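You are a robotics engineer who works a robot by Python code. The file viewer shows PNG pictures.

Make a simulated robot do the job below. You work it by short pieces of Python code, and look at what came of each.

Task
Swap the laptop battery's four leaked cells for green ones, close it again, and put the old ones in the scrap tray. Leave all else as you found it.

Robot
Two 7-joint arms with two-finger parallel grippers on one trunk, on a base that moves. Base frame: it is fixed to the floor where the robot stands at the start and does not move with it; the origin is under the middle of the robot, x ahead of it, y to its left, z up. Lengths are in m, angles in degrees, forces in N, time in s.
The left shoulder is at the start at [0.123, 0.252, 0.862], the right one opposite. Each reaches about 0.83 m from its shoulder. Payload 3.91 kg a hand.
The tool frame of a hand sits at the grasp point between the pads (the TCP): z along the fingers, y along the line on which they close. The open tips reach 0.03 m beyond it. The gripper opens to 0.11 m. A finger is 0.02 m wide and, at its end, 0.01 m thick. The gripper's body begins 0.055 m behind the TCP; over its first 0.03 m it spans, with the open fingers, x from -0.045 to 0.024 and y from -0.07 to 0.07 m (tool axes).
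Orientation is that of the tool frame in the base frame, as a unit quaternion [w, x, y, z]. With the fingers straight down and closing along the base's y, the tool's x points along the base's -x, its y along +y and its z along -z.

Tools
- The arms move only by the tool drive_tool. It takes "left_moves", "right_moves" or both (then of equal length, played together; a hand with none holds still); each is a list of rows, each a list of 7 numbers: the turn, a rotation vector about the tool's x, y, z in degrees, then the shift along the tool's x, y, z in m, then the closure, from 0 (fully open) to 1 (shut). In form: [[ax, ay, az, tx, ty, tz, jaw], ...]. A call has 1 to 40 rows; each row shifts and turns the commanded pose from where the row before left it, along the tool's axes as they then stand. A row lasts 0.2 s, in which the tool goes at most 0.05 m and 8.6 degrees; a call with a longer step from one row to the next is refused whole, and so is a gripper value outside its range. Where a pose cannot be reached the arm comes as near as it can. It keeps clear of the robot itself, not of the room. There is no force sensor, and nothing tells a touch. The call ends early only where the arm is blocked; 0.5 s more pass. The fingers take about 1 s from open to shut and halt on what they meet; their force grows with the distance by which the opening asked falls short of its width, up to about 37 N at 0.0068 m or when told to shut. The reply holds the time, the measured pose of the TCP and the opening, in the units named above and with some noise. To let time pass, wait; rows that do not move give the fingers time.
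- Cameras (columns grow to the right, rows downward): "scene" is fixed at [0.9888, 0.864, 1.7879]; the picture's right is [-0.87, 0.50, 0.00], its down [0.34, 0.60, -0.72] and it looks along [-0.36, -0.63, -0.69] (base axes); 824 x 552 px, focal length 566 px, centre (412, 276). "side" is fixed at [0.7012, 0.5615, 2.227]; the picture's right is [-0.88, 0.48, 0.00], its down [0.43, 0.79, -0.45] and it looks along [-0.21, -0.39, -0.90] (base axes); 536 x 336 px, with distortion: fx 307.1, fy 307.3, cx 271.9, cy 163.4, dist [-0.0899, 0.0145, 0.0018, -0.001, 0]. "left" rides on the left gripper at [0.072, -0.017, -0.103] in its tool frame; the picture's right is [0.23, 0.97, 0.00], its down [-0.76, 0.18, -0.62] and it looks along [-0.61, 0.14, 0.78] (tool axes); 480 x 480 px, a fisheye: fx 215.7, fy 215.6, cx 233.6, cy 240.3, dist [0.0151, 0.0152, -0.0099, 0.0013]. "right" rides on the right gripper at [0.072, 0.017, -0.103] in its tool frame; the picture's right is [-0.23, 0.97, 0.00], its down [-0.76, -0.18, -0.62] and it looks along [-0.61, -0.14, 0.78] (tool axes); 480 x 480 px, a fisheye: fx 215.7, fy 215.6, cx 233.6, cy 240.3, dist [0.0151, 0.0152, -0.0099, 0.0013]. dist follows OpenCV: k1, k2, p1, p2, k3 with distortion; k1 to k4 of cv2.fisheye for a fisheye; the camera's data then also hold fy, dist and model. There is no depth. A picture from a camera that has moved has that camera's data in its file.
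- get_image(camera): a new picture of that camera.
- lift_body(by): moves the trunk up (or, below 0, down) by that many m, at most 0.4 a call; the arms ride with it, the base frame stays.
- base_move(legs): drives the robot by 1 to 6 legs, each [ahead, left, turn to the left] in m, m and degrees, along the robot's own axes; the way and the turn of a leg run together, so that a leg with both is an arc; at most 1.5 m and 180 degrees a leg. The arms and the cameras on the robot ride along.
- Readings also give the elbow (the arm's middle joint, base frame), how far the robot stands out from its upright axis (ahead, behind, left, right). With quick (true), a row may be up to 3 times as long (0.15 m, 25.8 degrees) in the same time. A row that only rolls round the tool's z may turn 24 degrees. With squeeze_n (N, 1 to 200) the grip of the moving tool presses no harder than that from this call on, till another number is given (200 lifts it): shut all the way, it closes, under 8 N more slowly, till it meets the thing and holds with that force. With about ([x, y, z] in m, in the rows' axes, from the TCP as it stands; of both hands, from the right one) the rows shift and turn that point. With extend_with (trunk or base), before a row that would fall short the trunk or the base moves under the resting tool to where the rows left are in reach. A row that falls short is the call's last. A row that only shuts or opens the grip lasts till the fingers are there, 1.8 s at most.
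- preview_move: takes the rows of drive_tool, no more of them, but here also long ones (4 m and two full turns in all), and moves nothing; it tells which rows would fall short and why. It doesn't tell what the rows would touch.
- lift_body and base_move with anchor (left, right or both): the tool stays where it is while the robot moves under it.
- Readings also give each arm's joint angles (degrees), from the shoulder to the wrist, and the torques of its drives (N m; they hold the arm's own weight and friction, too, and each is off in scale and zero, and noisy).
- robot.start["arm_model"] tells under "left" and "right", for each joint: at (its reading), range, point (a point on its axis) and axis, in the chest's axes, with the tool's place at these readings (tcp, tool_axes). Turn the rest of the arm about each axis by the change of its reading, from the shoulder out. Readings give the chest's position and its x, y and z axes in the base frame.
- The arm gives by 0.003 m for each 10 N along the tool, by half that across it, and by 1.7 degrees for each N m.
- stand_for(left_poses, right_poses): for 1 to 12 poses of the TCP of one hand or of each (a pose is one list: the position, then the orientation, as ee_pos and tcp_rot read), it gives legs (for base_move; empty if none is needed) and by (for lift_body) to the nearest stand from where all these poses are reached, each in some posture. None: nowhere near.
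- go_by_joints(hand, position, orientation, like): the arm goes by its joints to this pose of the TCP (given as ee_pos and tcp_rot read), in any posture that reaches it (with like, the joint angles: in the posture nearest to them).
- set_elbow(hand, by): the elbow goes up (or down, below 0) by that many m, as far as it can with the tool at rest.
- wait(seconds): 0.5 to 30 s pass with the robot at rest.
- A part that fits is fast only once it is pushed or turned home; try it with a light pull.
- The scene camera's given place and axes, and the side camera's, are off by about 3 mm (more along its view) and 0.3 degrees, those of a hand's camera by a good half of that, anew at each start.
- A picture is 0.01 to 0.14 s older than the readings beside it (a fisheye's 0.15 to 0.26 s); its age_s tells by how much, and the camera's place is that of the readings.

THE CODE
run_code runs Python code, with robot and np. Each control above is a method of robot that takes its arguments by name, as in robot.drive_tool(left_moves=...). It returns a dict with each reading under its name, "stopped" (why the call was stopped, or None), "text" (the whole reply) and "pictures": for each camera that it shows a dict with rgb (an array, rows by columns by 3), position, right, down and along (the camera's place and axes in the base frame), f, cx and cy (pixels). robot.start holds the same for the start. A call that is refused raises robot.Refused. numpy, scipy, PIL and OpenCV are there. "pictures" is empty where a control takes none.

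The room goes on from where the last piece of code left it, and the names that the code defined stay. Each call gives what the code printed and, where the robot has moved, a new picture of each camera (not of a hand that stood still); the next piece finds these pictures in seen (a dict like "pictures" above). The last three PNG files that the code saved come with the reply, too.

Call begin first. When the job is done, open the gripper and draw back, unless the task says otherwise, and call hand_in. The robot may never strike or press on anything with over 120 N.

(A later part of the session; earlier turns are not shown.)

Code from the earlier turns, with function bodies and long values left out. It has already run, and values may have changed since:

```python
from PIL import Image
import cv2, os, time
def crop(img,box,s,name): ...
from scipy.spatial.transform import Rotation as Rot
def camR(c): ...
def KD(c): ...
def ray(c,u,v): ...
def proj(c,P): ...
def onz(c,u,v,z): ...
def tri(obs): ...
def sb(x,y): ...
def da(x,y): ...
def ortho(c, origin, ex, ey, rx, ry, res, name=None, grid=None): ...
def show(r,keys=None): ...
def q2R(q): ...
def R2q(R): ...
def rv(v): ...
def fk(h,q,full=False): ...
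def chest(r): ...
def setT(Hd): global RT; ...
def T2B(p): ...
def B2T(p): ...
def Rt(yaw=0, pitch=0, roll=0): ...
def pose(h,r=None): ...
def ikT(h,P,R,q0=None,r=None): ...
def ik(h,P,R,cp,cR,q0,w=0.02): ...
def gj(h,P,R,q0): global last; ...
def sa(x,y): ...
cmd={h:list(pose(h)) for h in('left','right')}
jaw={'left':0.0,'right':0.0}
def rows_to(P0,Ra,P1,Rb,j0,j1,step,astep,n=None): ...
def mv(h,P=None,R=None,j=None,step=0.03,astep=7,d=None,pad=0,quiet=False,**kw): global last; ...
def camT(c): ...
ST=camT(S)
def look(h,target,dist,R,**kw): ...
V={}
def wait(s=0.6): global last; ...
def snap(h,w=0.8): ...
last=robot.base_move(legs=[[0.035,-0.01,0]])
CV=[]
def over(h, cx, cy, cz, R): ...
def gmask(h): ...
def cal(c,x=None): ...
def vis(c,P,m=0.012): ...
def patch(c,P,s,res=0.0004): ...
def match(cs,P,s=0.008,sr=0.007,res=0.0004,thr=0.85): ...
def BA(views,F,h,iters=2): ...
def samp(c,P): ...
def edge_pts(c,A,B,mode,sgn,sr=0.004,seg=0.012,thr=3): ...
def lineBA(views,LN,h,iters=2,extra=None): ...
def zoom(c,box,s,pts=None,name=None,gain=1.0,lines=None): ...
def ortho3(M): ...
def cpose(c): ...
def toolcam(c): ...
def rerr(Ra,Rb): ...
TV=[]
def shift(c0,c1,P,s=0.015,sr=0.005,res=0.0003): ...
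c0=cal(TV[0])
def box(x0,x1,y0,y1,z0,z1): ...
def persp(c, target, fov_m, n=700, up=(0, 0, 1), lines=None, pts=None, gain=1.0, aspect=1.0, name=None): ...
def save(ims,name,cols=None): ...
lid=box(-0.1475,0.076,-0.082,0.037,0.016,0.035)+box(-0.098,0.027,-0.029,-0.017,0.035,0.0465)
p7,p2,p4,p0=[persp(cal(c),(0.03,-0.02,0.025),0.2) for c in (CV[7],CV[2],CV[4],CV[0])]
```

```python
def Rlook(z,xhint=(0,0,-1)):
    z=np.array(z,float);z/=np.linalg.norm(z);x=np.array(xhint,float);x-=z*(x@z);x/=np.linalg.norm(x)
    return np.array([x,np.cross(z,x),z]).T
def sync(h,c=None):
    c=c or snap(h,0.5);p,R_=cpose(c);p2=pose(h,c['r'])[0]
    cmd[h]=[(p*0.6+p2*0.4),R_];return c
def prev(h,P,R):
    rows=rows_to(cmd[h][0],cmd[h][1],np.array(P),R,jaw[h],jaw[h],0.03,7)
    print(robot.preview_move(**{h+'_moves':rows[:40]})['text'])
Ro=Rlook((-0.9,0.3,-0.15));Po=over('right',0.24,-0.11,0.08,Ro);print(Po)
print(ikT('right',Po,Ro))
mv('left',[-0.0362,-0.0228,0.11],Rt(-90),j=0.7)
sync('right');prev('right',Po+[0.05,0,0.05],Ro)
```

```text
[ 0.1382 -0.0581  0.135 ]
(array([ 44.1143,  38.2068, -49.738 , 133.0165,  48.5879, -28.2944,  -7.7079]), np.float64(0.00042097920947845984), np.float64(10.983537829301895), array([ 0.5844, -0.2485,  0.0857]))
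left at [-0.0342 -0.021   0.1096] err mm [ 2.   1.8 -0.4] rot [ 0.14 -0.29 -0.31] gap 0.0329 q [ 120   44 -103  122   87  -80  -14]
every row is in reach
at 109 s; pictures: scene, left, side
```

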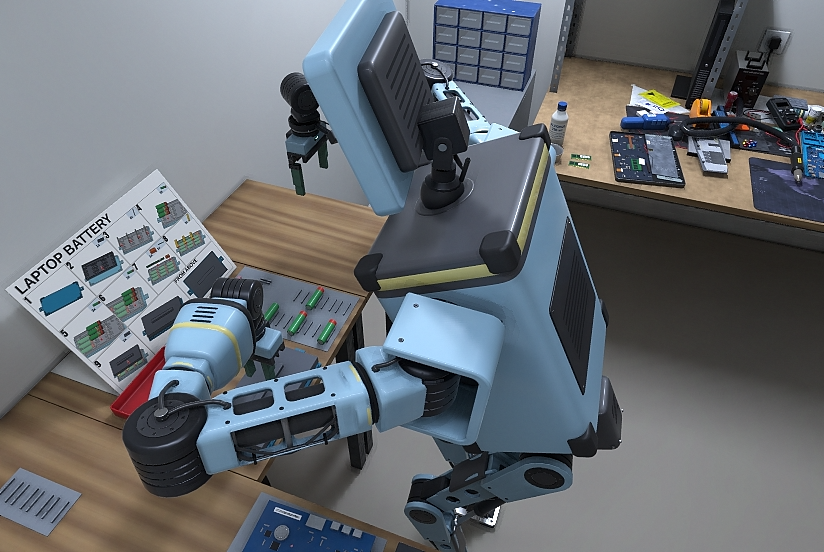

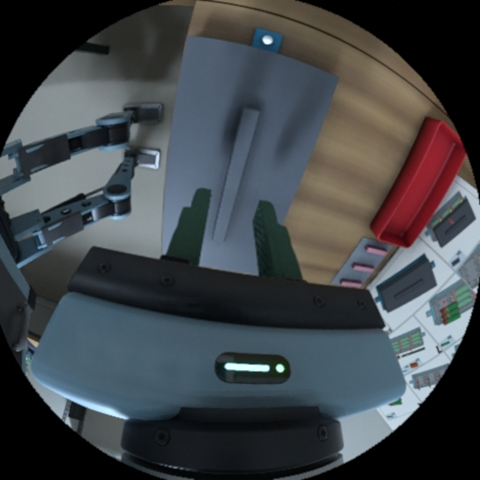

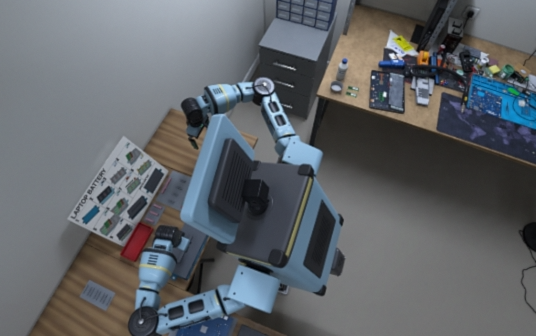

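```python
mv('right',Po+[0.08,0.0,0.09],Ro);print(B2T(last['right_elbow']))
mv('right',Po+[0.0,0.0,0.0],Ro);print(B2T(last['right_elbow']))
cr=sync('right');cl=sync('left');print(cmd)
persp(cr,(-0.02,-0.02,0.04),0.3,1000,gain=1.3,aspect=0.7,name='a.png');
```

```text
right at [ 0.2748 -0.0183  0.2335] err mm [56.6 39.9  8.5] rot [-18.43 -13.51 -15.36] gap 0.1098 q [107  72 -85 144  63 -32  38]
[ 0.7062 -0.2229  0.3255]
right at [ 0.2147 -0.0327  0.1277] err mm [76.5 25.4 -7.3] rot [-18.69 -13.48 -15.45] gap 0.1098 q [ 88  58 -88 140  24 -35  58]
[ 0.6622 -0.1717  0.2454]
{'left': [array([-0.0341, -0.0211,  0.1097]), array([[-1.    , -0.0001,  0.0041],
       [-0.0001,  1.    ,  0.0008],
       [-0.0041,  0.0008, -1.    ]])], 'right': [array([ 0.2158, -0.0334,  0.1282]), array([[ 0.3055, -0.5779, -0.7568],
       [-0.4191, -0.7952,  0.4381],
       [-0.855 ,  0.1834, -0.4852]])]}
at 114 s; pictures: scene, right, side, a.png
```

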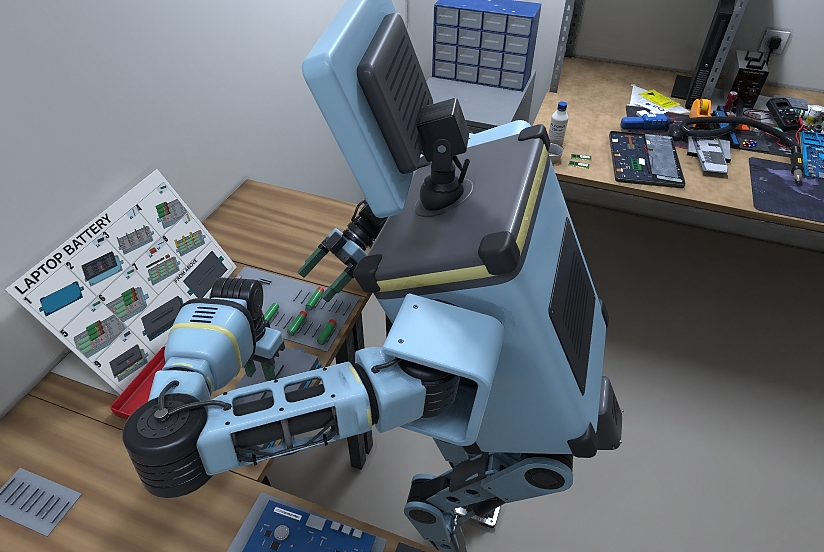

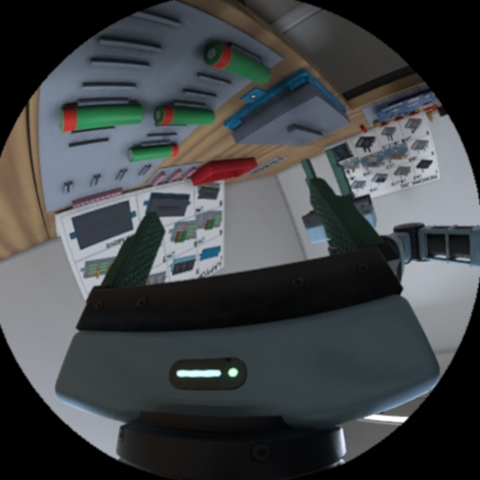

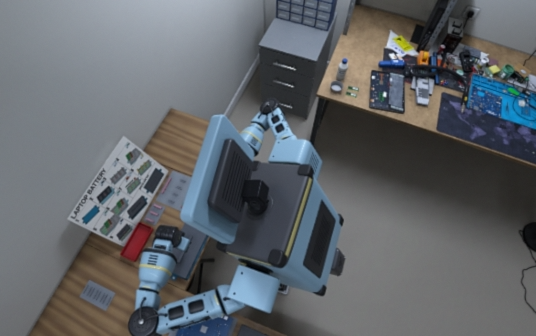

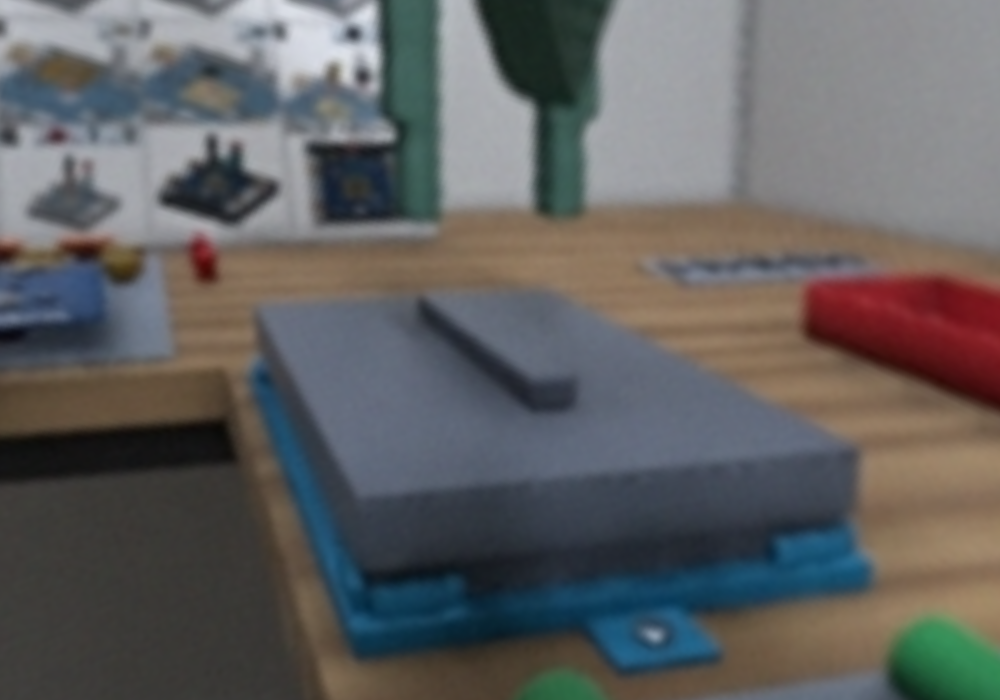

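```python
REF_closed_r=cr
class Short(Exception): pass
def mv(h,P=None,R=None,j=None,step=0.03,astep=7,d=None,pad=0,quiet=False,tol=0.008,**kw):
    global last
    P0,Ra=cmd[h]
    P1=P0.copy() if P is None else np.array(P,float)
    if d is not None: P1=P1+np.array(d,float)
    Rb=Ra if R is None else R
    j1=jaw[h] if j is None else j
    rows=rows_to(P0,Ra,P1,Rb,j1,j1,step,astep)+[[0,0,0,0,0,0,float(j1)]]*pad
    assert len(rows)<=40
    last=robot.drive_tool(**{h+'_moves':rows},**kw)
    jaw[h]=j1
    p,Rm=pose(h);e=p-P1;er=rerr(Rm,Rb)
    bad=last['stopped'] or np.linalg.norm(e)>tol or np.linalg.norm(er)>3
    if not quiet or bad:
        print(h,'at',p,'err mm',(e*1000).round(1),'rot',er,'gap',last[h+'_finger_gap'],'q',np.round(last[h+'_joint angles']).astype(int))
    if bad:
        cmd[h]=[p,Rm];print(last['text']);raise Short(str(last['stopped']))
    cmd[h]=[P1,Rb]
    return True
mv('left',[-0.0362,-0.0228,0.076],Rt(-90),step=0.015)
cl=sync('left');cr=snap('right',0);print(cmd['left'])
ribtop=box(-0.100,0.028,-0.029,-0.017,0.04,0.04)[:4]
a=ortho(cal(cl),(0,0,0.040),[1,0,0],[0,1,0],(-0.16,0.09),(-0.09,0.05),0.0002,'a.png',0.01)
persp(cr,(-0.02,-0.02,0.04),0.2,1000,gain=1.3,aspect=0.6,name='b.png');
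```

```text
left at [-0.0386 -0.0244  0.0757] err mm [-2.4 -1.6 -0.3] rot [-0.18  0.19 -0.17] gap 0.0329 q [ 119   43 -106  122   84  -77  -13]
[array([-0.0381, -0.0251,  0.0761]), array([[-1.    ,  0.0017, -0.0028],
       [ 0.0017,  1.    , -0.0055],
       [ 0.0028, -0.0055, -1.    ]])]
at 115 s; pictures: scene, left, side, a.png, b.png
```

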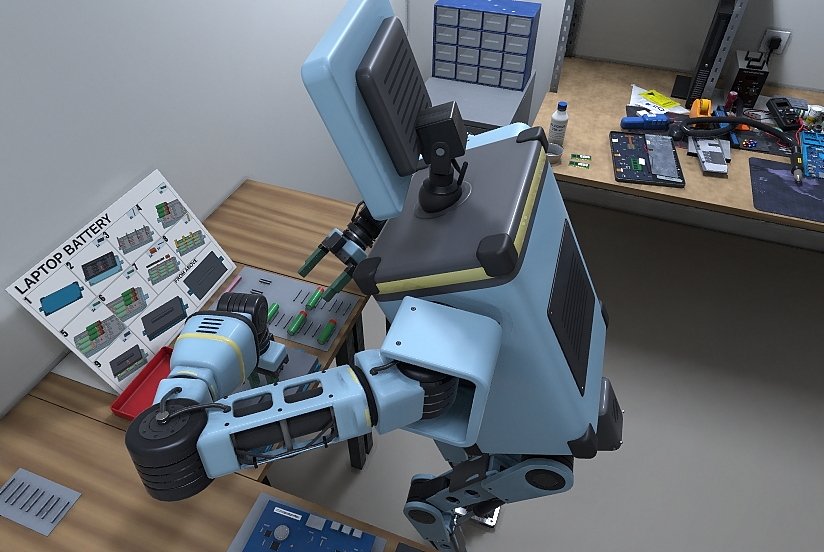

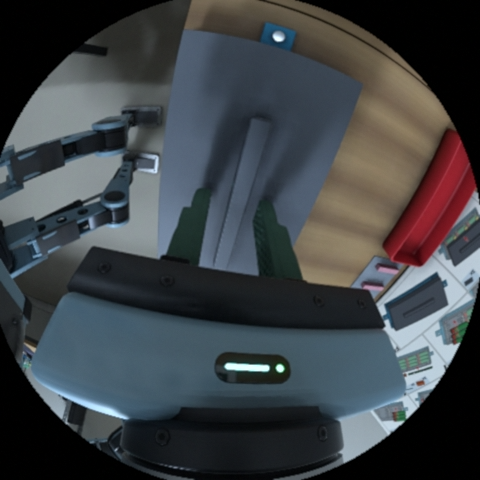

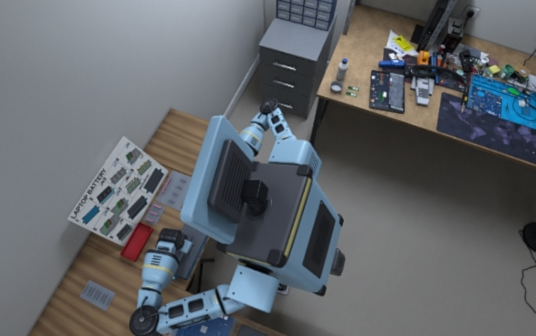

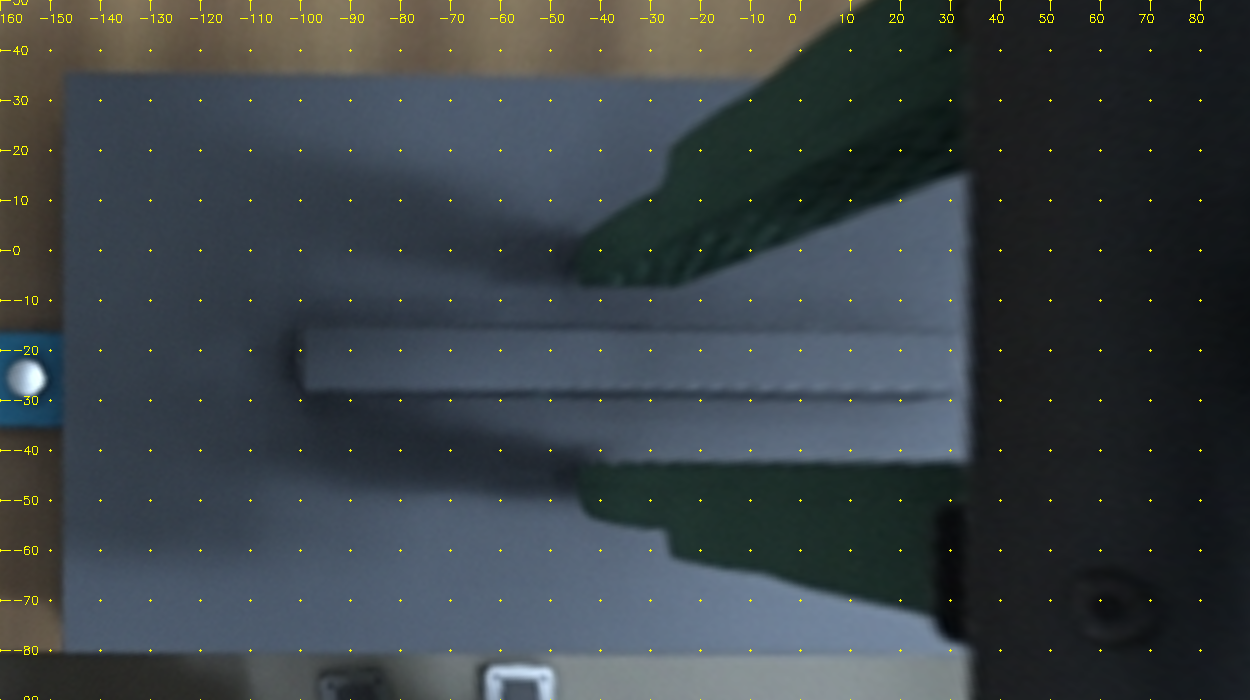

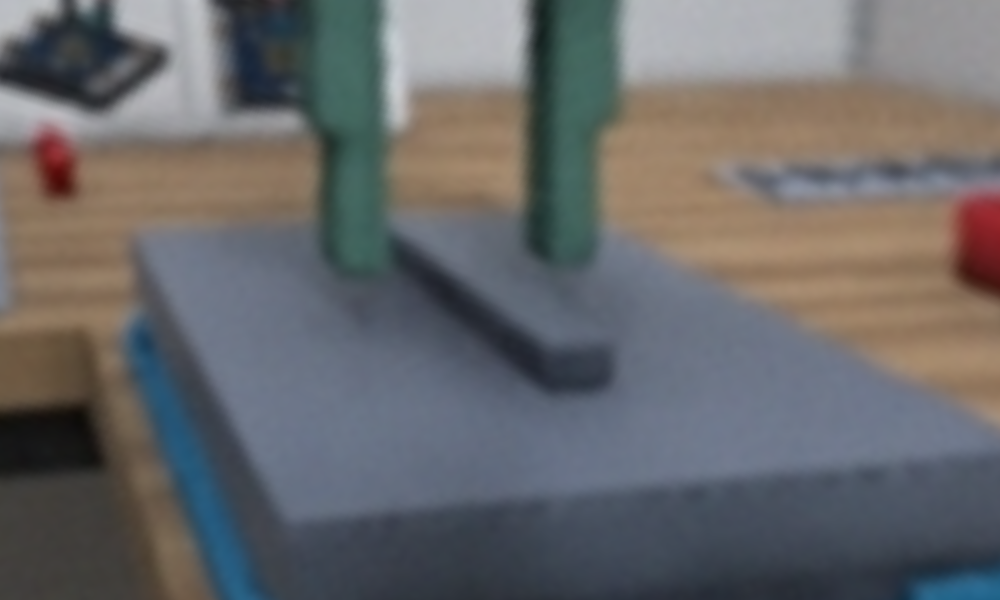

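```python
def meas(h,w=0.5,pr=True):
    c=snap(h,w);p,R_=cpose(c);p2=pose(h,c['r'])[0];c['p']=p*0.6+p2*0.4
    if pr: print(h,'meas',(c['p']*1000).round(1),'-cmd',((c['p']-cmd[h][0])*1000).round(1),'rot',rerr(R_,cmd[h][1]),'gap',last[h+'_finger_gap'],'tq',last[h+'_joint torques'])
    return c
mv('left',[-0.036,-0.0222,0.065],Rt(-90),step=0.003,j=0.78)
cl=meas('left');cr=snap('right',0)
a=ortho(cal(cl),(0,0,0.040),[1,0,0],[0,1,0],(-0.16,0.09),(-0.09,0.05),0.0002,'a.png',0.01)
persp(cr,(-0.02,-0.02,0.04),0.12,1000,gain=1.3,aspect=0.6,name='b.png');
```

```text
left at [-0.0364 -0.0227  0.0644] err mm [-0.4 -0.5 -0.6] rot [ 0.43 -0.16 -0.06] gap 0.0241 q [ 118   43 -107  121   82  -76  -13]
left meas [-36.8 -22.3  64.8] -cmd [-0.8 -0.1 -0.2] rot [ 0.26 -0.06 -0.06] gap 0.0241 tq [8.84, -0.42, 4.31, -0.16, -0.51, 0.06, 0.09]
at 117 s; pictures: scene, left, side, a.png, b.png
```

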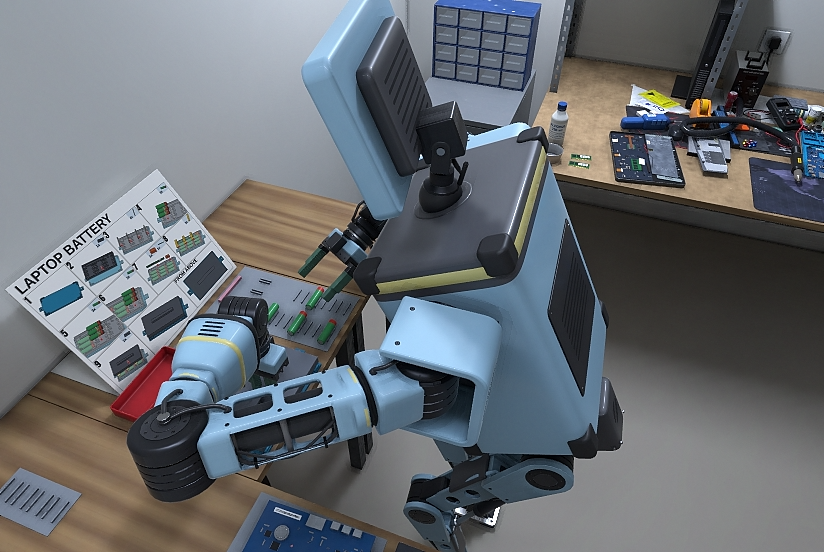

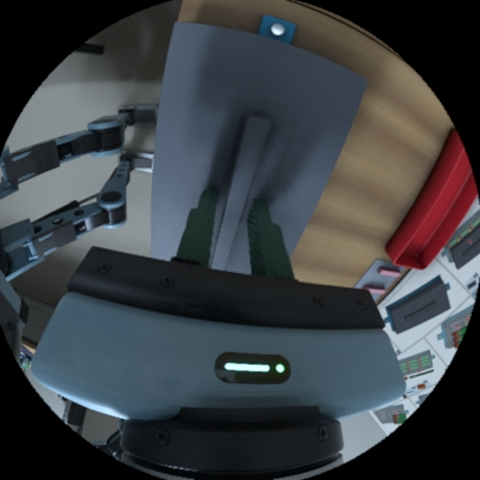

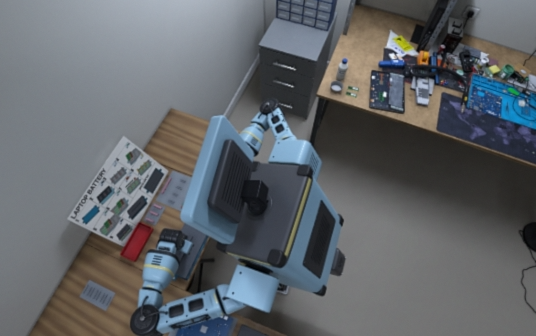

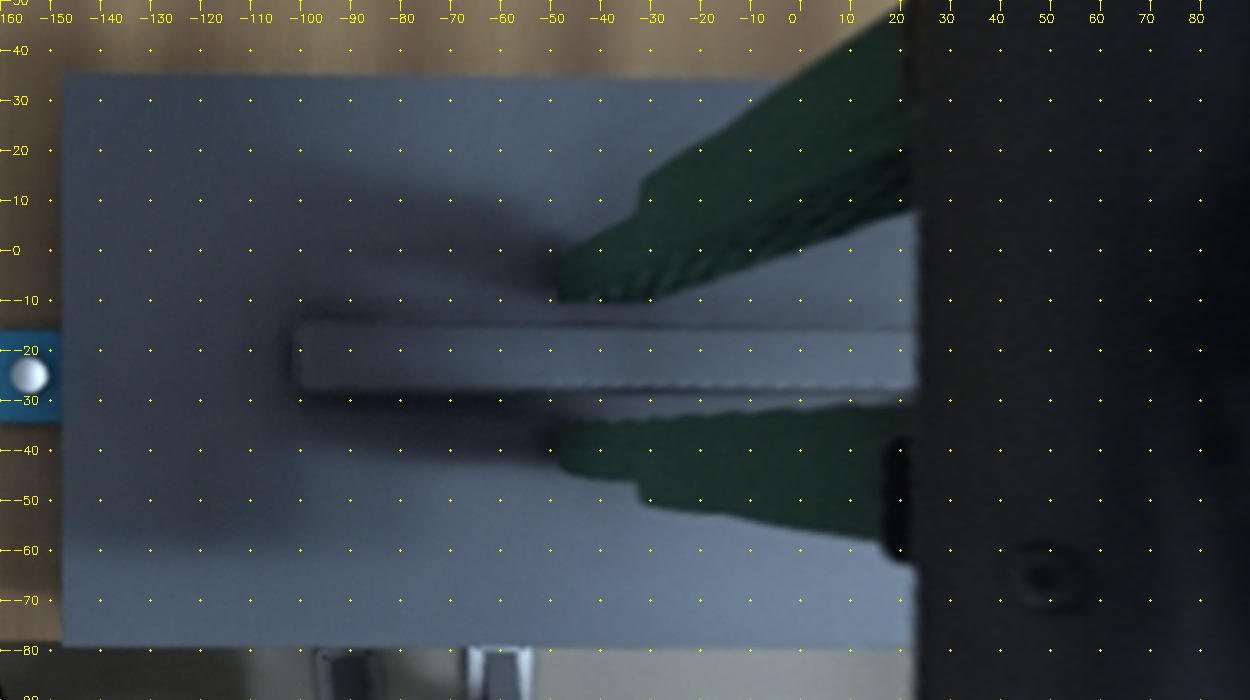

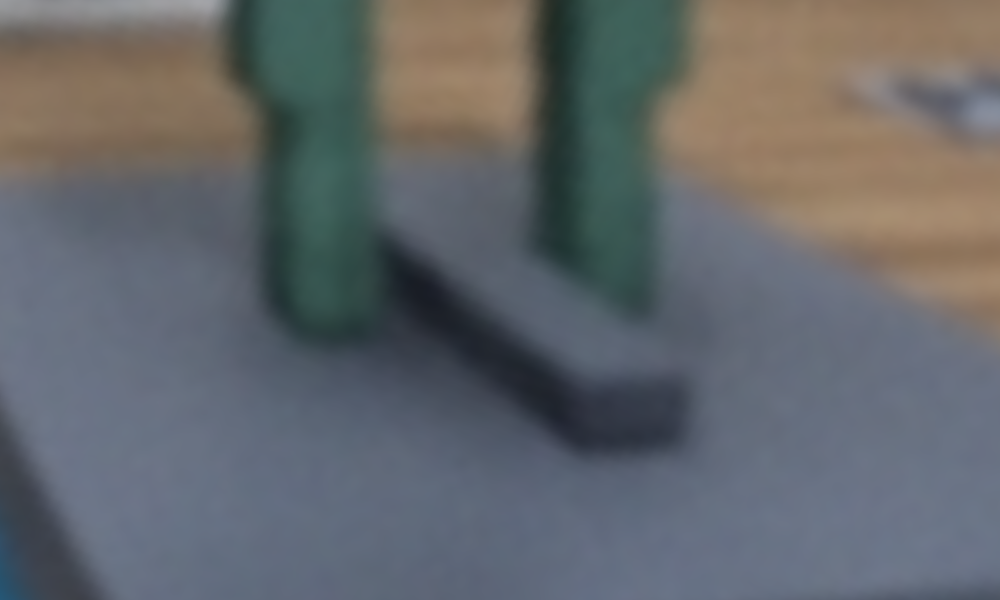

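```python
def jac(h,r=None):
    r=r or last;q=np.array(r[h+'_joint angles'],float);cp,cR=chest(r);P,R_=fk(h,q);J=[]
    for i in range(7):
        q2=q.copy();q2[i]+=0.01;P2,R2=fk(h,q2)
        J.append(np.r_[RT.T@cR@(P2-P),RT.T@cR@Rot.from_matrix(R2@R_.T).as_rotvec()]/np.radians(0.01))
    return np.array(J).T
def force(h,t0,r=None):
    # force of the world on the hand from the change of torques
    r=r or last;dt=np.array(r[h+'_joint torques'])-np.array(t0);J=jac(h,r)[:3]
    return -np.linalg.lstsq(J.T,dt,rcond=None)[0]
t0=last['left_joint torques']
for i in range(5):
    mv('left',d=(0,0,-0.001),quiet=True);c=meas('left');print('   z',cmd['left'][0][2].round(4),'F',force('left',t0).round(1))
```

```text
left meas [-36.3 -22.9  65.1] -cmd [-0.3 -0.7  1.1] rot [ 0.28  0.04 -0.19] gap 0.024 tq [8.67, -1.3, 4.46, 0.48, -0.15, 0.48, 0.13]
   z 0.064 F [-2.2  1.1 -0.1]
left meas [-36.2 -22.8  65.1] -cmd [-0.2 -0.6  2.1] rot [ 0.28  0.06 -0.2 ] gap 0.024 tq [8.28, -1.19, 4.29, 0.42, -0.2, 0.58, 0.11]
   z 0.063 F [-2.2  0.9  0.9]
left meas [-36.2 -22.8  65.1] -cmd [-0.2 -0.6  3.1] rot [ 0.28  0.06 -0.2 ] gap 0.024 tq [7.8, -1.2, 3.86, 0.37, -0.25, 0.67, 0.14]
   z 0.062 F [-2.4  0.7  2.4]
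left meas [-36.2 -22.8  65.1] -cmd [-0.2 -0.6  4.1] rot [ 0.3   0.08 -0.21] gap 0.024 tq [6.95, -1.59, 3.08, 0.17, -0.36, 0.82, 0.13]
   z 0.061 F [-3.3  0.   5.7]
left meas [-36.2 -22.8  65.1] -cmd [-0.2 -0.6  5.1] rot [ 0.3   0.08 -0.2 ] gap 0.024 tq [6.74, -1.44, 3.08, 0.14, -0.36, 0.85, 0.14]
   z 0.06 F [-3.2 -0.   6. ]
at 121 s; pictures: scene, side
```

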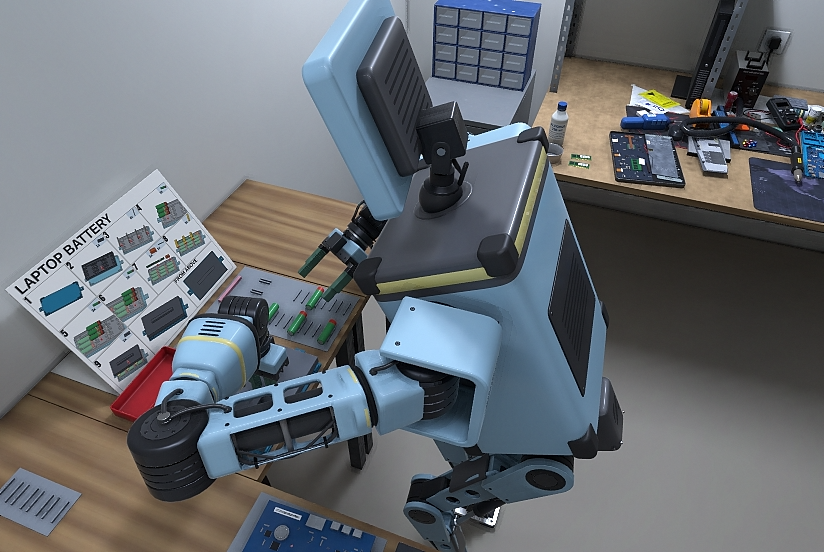

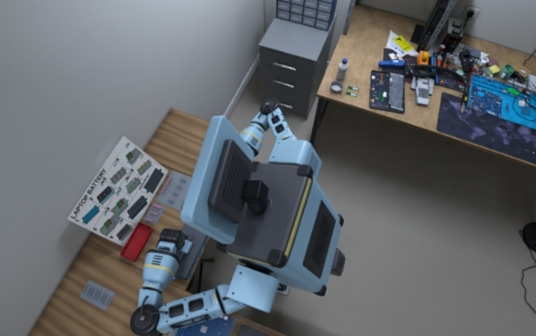

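```python
mv('left',[-0.036,-0.0218,0.066],step=0.003,quiet=True);c=meas('left')
mv('left',j=1.0,quiet=True);LID_GRIP=meas('left');t0=last['left_joint torques'];REF_grip_r=snap('right',0)
for i in range(4):
    mv('left',d=(0,0,0.002),quiet=True,tol=0.015);c=meas('left');print('   z',cmd['left'][0][2].round(4),'F',force('left',t0).round(1))
cr=snap('right',0)
save([persp(x,(0.02,-0.02,0.03),0.2,1000,gain=1.3,aspect=0.5) for x in (REF_grip_r,cr)],'a.png',1)
```

```text
left meas [-36.2 -21.8  65.1] -cmd [-0.2 -0.  -0.9] rot [ 0.37 -0.23 -0.08] gap 0.0237 tq [9.46, 0.2, 5.21, 0.75, -0.1, 0.05, 0.14]
left meas [-35.8 -21.5  65.1] -cmd [ 0.2  0.3 -0.9] rot [ 0.45 -0.24 -0.05] gap 0.0131 tq [9.04, -0.15, 4.45, 0.91, 0.25, -0.04, 0.07]
left meas [-35.8 -21.4  65.1] -cmd [ 0.2  0.4 -2.9] rot [ 0.44 -0.24 -0.07] gap 0.0131 tq [10.22, -0.29, 5.52, 0.48, 0.02, -0.1, 0.07]
   z 0.068 F [-0.4 -1.5 -2.2]
left meas [-35.7 -22.   68.5] -cmd [ 0.3 -0.2 -1.5] rot [ 0.48 -0.11 -0.15] gap 0.0131 tq [9.58, -0.11, 5.17, 0.61, -0.09, 0.02, 0.11]
   z 0.07 F [-0.3 -1.3 -0.9]
left meas [-36.4 -21.7  71.8] -cmd [-0.4  0.1 -0.2] rot [ 0.37 -0.07 -0.13] gap 0.0131 tq [9.97, -0.2, 5.16, 0.48, 0.0, -0.01, 0.09]
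   z 0.072 F [-0.2 -1.5 -1.4]
left meas [-36.  -22.1  72.4] -cmd [ 0.  -0.3 -1.6] rot [ 0.37 -0.15 -0.1 ] gap 0.0131 tq [9.87, -0.17, 5.33, 0.51, -0.01, 0.02, 0.11]
   z 0.074 F [-0.4 -1.5 -1.5]
at 127 s; pictures: scene, left, side, a.png
```

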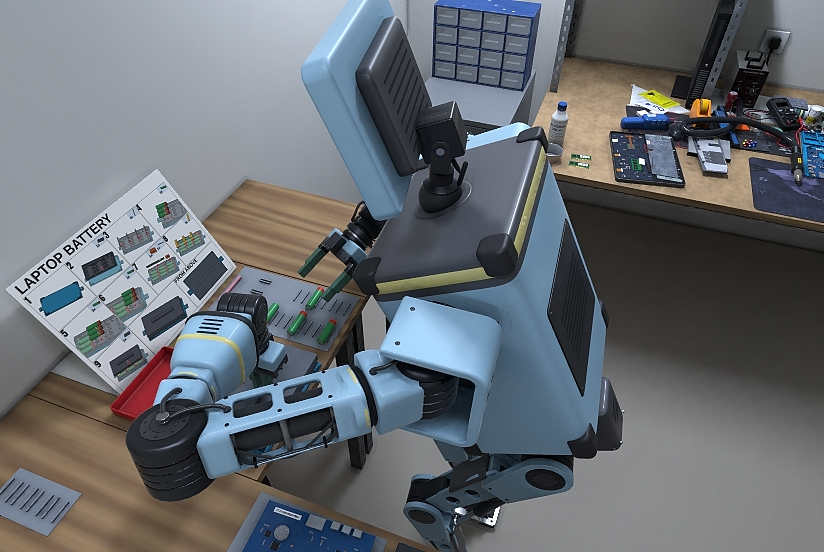

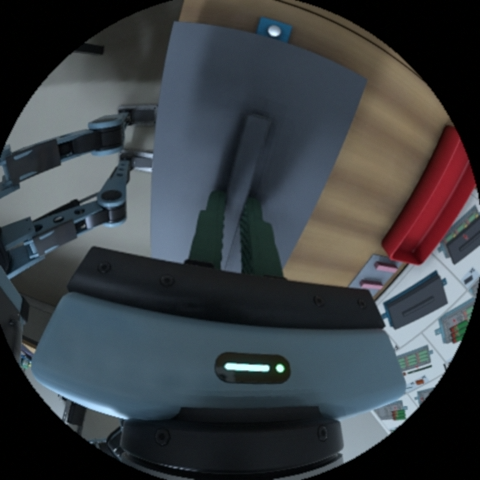

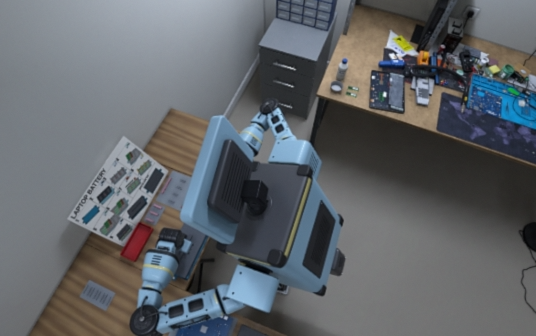

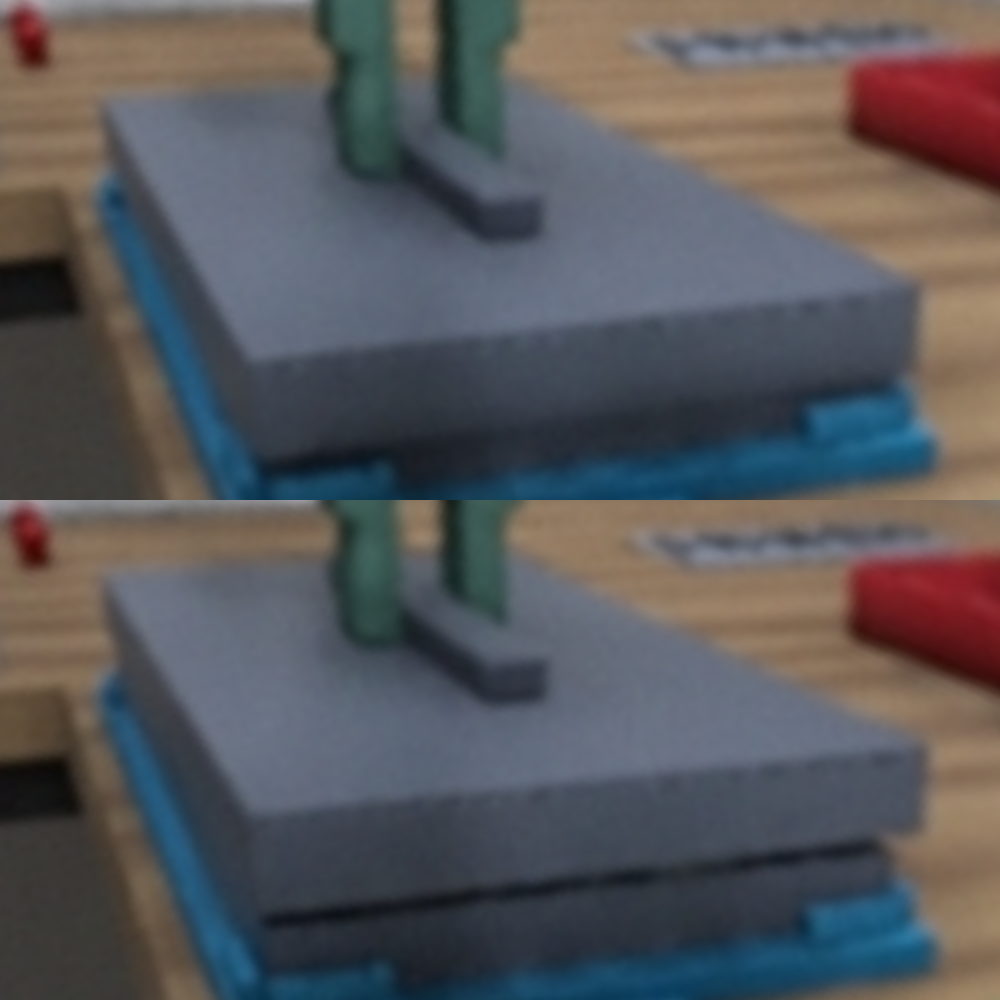

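```python
LIDREF=[]
for z in (0.078,0.086,0.10):
    mv('left',[-0.036,-0.0218,z],step=0.003,quiet=True);LIDREF.append((meas('left'),snap('right',0)))
mv('left',[-0.036,-0.0218,0.14],step=0.01,quiet=True);cl=meas('left');cr=snap('right',0)
save([persp(x,(0.0,-0.02,0.04),0.22,1200,gain=1.3,aspect=0.5) for x in (LIDREF[2][1],cr)],'a.png',1)
ortho(ST,(0,0,0),[1,0,0],[0,1,0],(-0.6,-0.1),(-0.2,0.4),0.001,'b.png',0.05)
ortho(cal(TV[0]),(0,0,0),[1,0,0],[0,1,0],(-0.7,-0.1),(-0.2,0.4),0.001,'c.png',0.05);
```

```text
left meas [-35.9 -22.4  76.6] -cmd [ 0.1 -0.6 -1.4] rot [ 0.39  0.02 -0.11] gap 0.0131 tq [9.73, -0.39, 5.31, 0.46, -0.04, 0.01, 0.1]
left meas [-37.1 -22.   85.2] -cmd [-1.1 -0.2 -0.8] rot [ 0.32 -0.13 -0.04] gap 0.0131 tq [9.49, -0.44, 5.37, 0.2, -0.01, -0.01, 0.1]
left meas [-36.  -22.5  98.6] -cmd [ 0.  -0.7 -1.4] rot [ 0.38 -0.08 -0.1 ] gap 0.0131 tq [9.88, 0.01, 5.2, 0.23, -0.03, 0.01, 0.1]
left meas [-35.2 -22.  141.1] -cmd [ 0.8 -0.2  1.1] rot [ 0.43 -0.12 -0.1 ] gap 0.0131 tq [9.64, -0.57, 5.4, -0.26, -0.04, 0.02, 0.09]
at 134 s; pictures: scene, left, side, a.png, b.png, c.png
```

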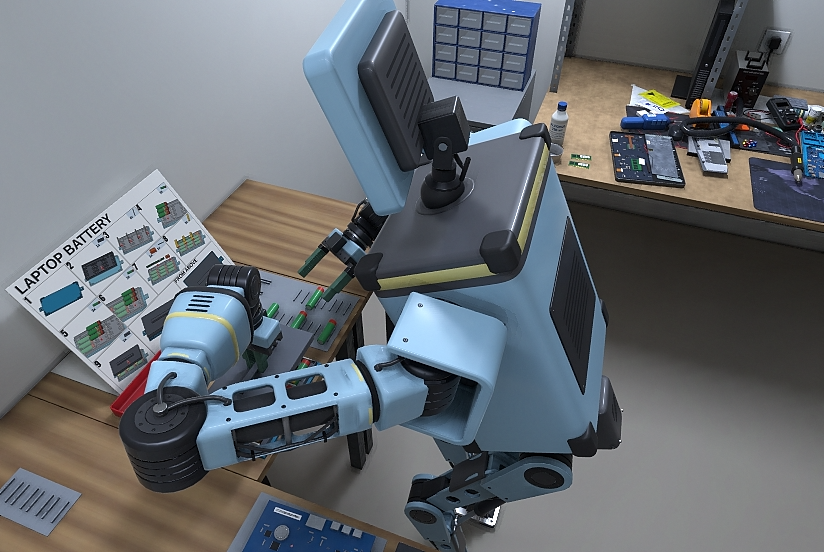

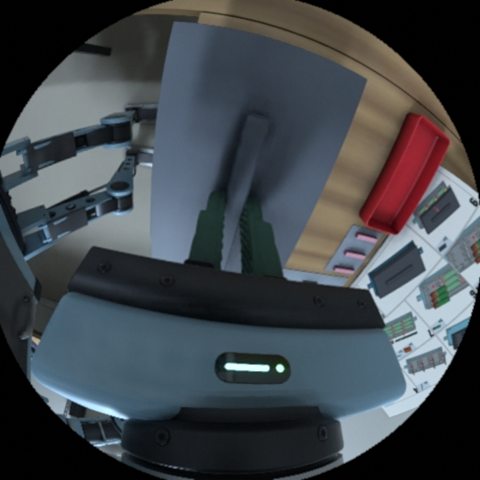

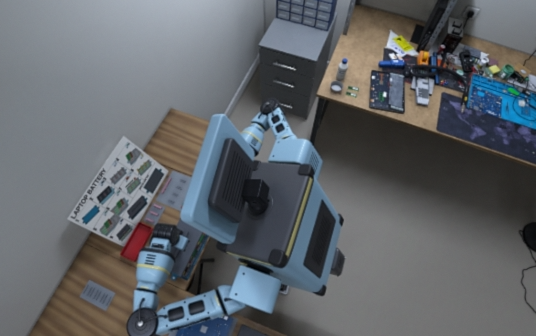

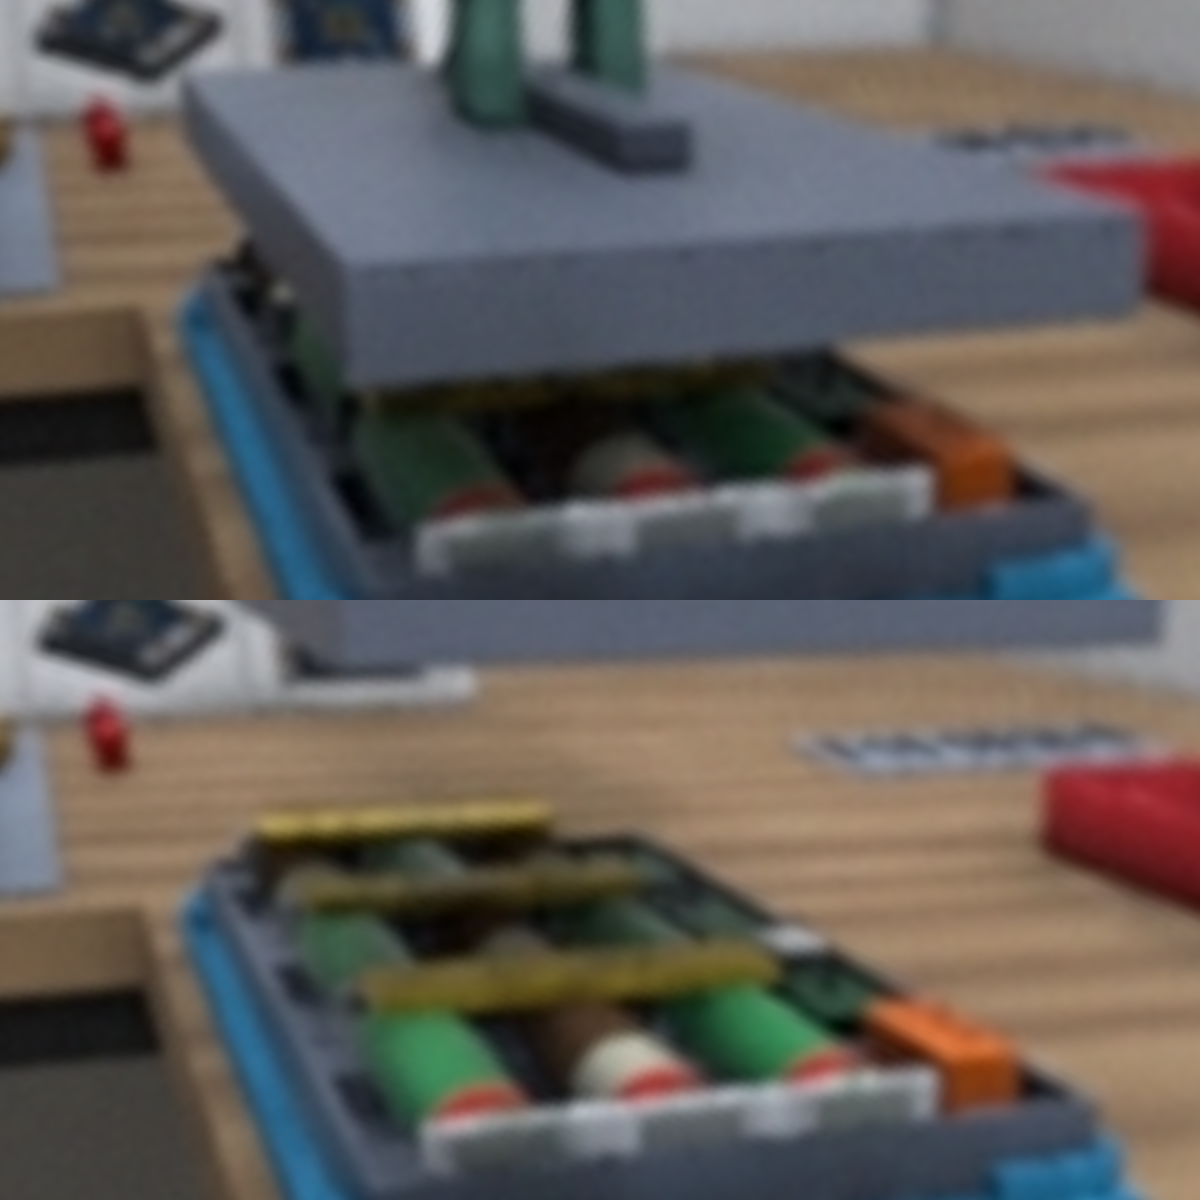

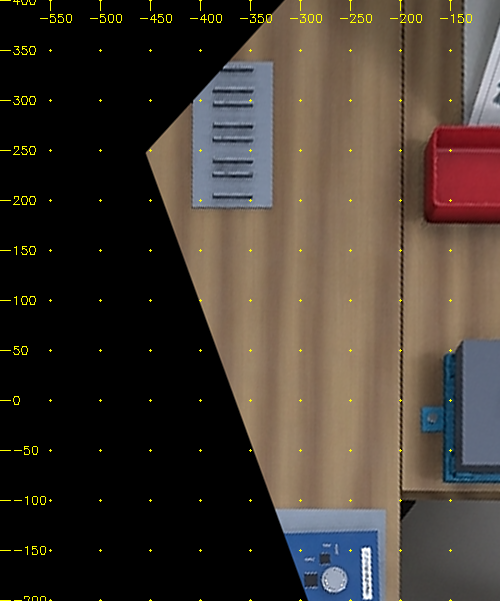

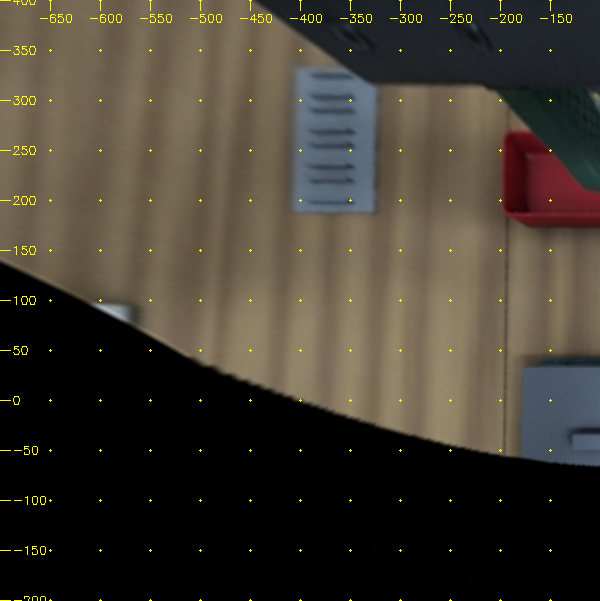

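```python
LIDPARK=np.array([-0.33,0.085])
print(ikT('left',[*LIDPARK,0.05],Rt(-90)))
mv('left',[*LIDPARK,0.14],step=0.02);print(B2T(last['left_elbow']))
mv('left',[*LIDPARK,0.056],step=0.01);c=meas('left');print(B2T(last['left_elbow']))
def probe(h,zmin,dz=0.001,fmax=3.0,lag=0.0025,t0=None):
    t0=t0 or last[h+'_joint torques']
    while cmd[h][0][2]>zmin+1e-6:
        mv(h,d=(0,0,-dz),quiet=True,tol=0.02);c=meas(h,pr=False);F=force(h,t0)
        print('cmd z %.1f meas'%(cmd[h][0][2]*1000),(c['p']*1000).round(1),'F',F.round(1))
        if F[2]>fmax: break
    return c
mv('left',[*LIDPARK,0.052],step=0.002,quiet=True);c=meas('left')
c=probe('left',0.040,0.0015,2.5)
```

```text
(array([ 98.2743,  61.9123, -82.5633,  80.8875,  83.0892, -80.6242, -73.158 ]), np.float64(0.00013695694056830318), np.float64(34.37576219752013), array([-0.3891, -0.2131,  0.2935]))
left at [-0.3294  0.0849  0.1383] err mm [ 0.6 -0.1 -1.7] rot [ 0.28 -0.23 -0.17] gap 0.0131 q [ 122   64 -102   84   93  -83  -72]
[-0.3955 -0.2132  0.3591]
left at [-0.3295  0.0859  0.056 ] err mm [ 0.5  0.9 -0. ] rot [ 0.36 -0.01 -0.17] gap 0.0131 q [ 114   62 -105   81   92  -73  -73]
left meas [-330.3   86.6   56.8] -cmd [-0.3  1.6  0.8] rot [ 0.3  -0.11  0.02] gap 0.0131 tq [10.29, 0.52, 5.52, -0.45, -0.03, -0.02, 0.08]
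[-0.3851 -0.2068  0.3342]
left meas [-330.3   85.8   53.1] -cmd [-0.3  0.8  1.1] rot [ 0.3  -0.06 -0.11] gap 0.0131 tq [10.22, 0.3, 5.4, -0.3, -0.03, 0.01, 0.08]
cmd z 50.5 meas [-330.6   85.5   50.2] F [ 0.1 -0.2 -0.2]
cmd z 49.0 meas [-331.3   85.4   48.9] F [ 0.1 -0.1 -0.3]
cmd z 47.5 meas [-330.5   85.    47.7] F [ 0.1  0.4 -0.5]
cmd z 46.0 meas [-330.5   84.9   47.5] F [-0.   0.1  1.8]
cmd z 44.5 meas [-330.5   85.    47.5] F [-0.2 -0.3  4.7]
at 146 s; pictures: scene, left, side
```

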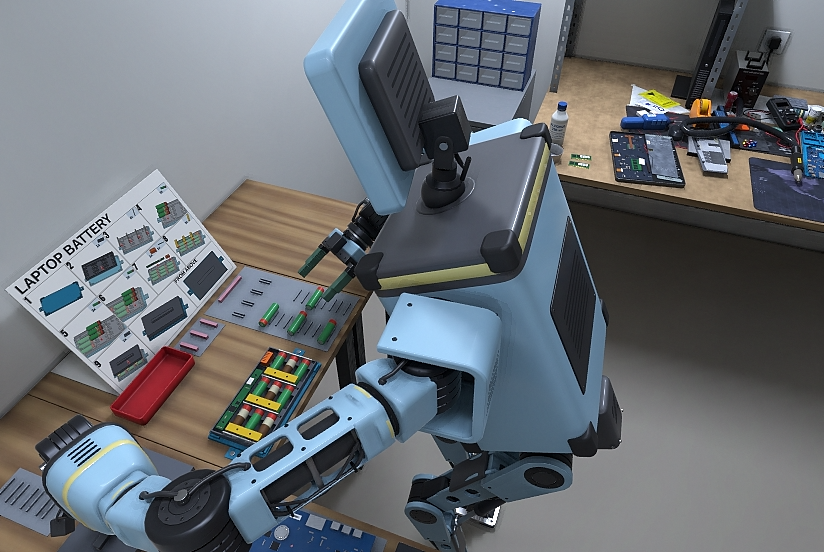

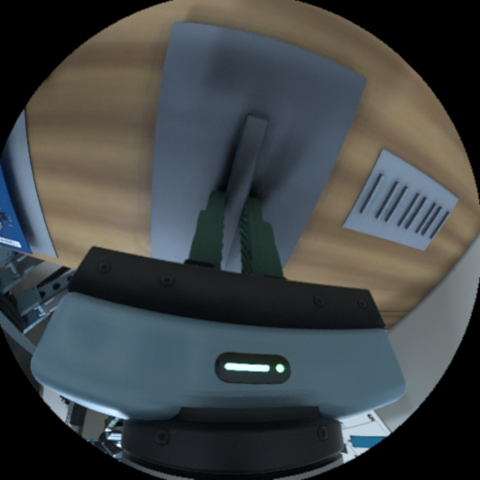

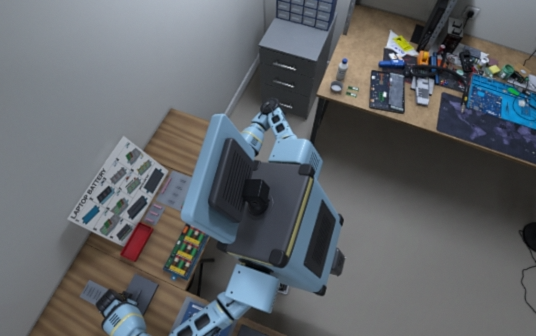

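```python
mv('left',[*LIDPARK,0.047],quiet=True);LID_PARKED=meas('left')
mv('left',j=0.78,quiet=True);LID_PARKED_OPEN=meas('left')
mv('left',[*LIDPARK,0.11],step=0.01,quiet=True)
mv('left',[-0.03,-0.005,0.10],Rt(-90),j=0.0)
BV=[]
for (x,y,z,yaw,pit) in [(-0.10,-0.022,0.18,-90,0),(-0.02,-0.022,0.18,-90,0),(0.03,-0.04,0.18,0,0),(-0.035,-0.04,0.18,0,0),(-0.10,-0.04,0.18,0,0),(-0.04,-0.022,0.18,80,0),(0.04,-0.022,0.18,80,0)]:
    R_=Rt(yaw,pit);P=over('left',x,y,z,R_)
    mv('left',P,R_,quiet=True);BV.append(meas('left',0.8))
for k,i in zip('abc',(2,3,4)): ortho(cal(BV[i]),(0,0,0.02),[1,0,0],[0,1,0],(-0.165,0.095),(-0.095,0.05),0.0002,k+'.png',0.01)
```

```text
left meas [-330.5   84.9   47.5] -cmd [-0.5 -0.1  0.5] rot [ 0.3  -0.09 -0.17] gap 0.0131 tq [9.98, 0.42, 5.28, -0.14, -0.06, 0.06, 0.06]
left meas [-330.4   84.8   47.5] -cmd [-0.4 -0.2  0.5] rot [ 0.31 -0.08 -0.16] gap 0.0238 tq [10.05, 0.63, 5.34, -0.32, -0.02, 0.01, 0.11]
left at [-0.0328 -0.0052  0.098 ] err mm [-2.8 -0.2 -2. ] rot [ 0.36 -0.01 -0.06] gap 0.1099 q [ 119   42 -104  118   86  -78  -16]
left meas [-31.1  -2.5  75.9] -cmd [-3.1  2.5 -1.1] rot [0.42 0.04 0.01] gap 0.1099 tq [10.26, 0.17, 5.22, 0.45, 0.0, -0.02, 0.1]
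left meas [51.3 -2.3 75.7] -cmd [-0.7  2.7 -1.3] rot [ 0.4  -0.01 -0.06] gap 0.1099 tq [10.91, 0.2, 5.48, 0.47, -0.01, -0.01, 0.09]
left meas [13.2 33.4 77.1] -cmd [0.2 1.4 0.1] rot [ 0.29  0.18 -0.04] gap 0.1099 tq [11.22, 0.27, 5.5, 0.45, 0.01, 0.01, 0.07]
left meas [-50.7  30.8  77.1] -cmd [ 1.3 -1.2  0.1] rot [ 0.41  0.18 -0.07] gap 0.1099 tq [10.69, -0.33, 5.42, 0.5, 0.0, 0.01, 0.1]
left meas [-117.6   31.1   80.2] -cmd [-0.6 -0.9  3.2] rot [ 0.37  0.06 -0.06] gap 0.1099 tq [9.97, -0.27, 5.45, 0.39, 0.0, 0.03, 0.12]
left meas [-113.   -28.1   77. ] -cmd [ 0.8 -1.9  0. ] rot [0.24 0.08 0.04] gap 0.1099 tq [8.66, -0.07, 5.05, 0.93, -0.02, 0.04, 0.1]
left meas [-34.1 -25.1  78.3] -cmd [-0.3  1.1  1.3] rot [0.23 0.14 0.02] gap 0.1099 tq [9.41, 0.47, 5.21, 0.76, -0.01, 0.03, 0.09]
at 169 s; pictures: scene, left, side, a.png, b.png, c.png
```

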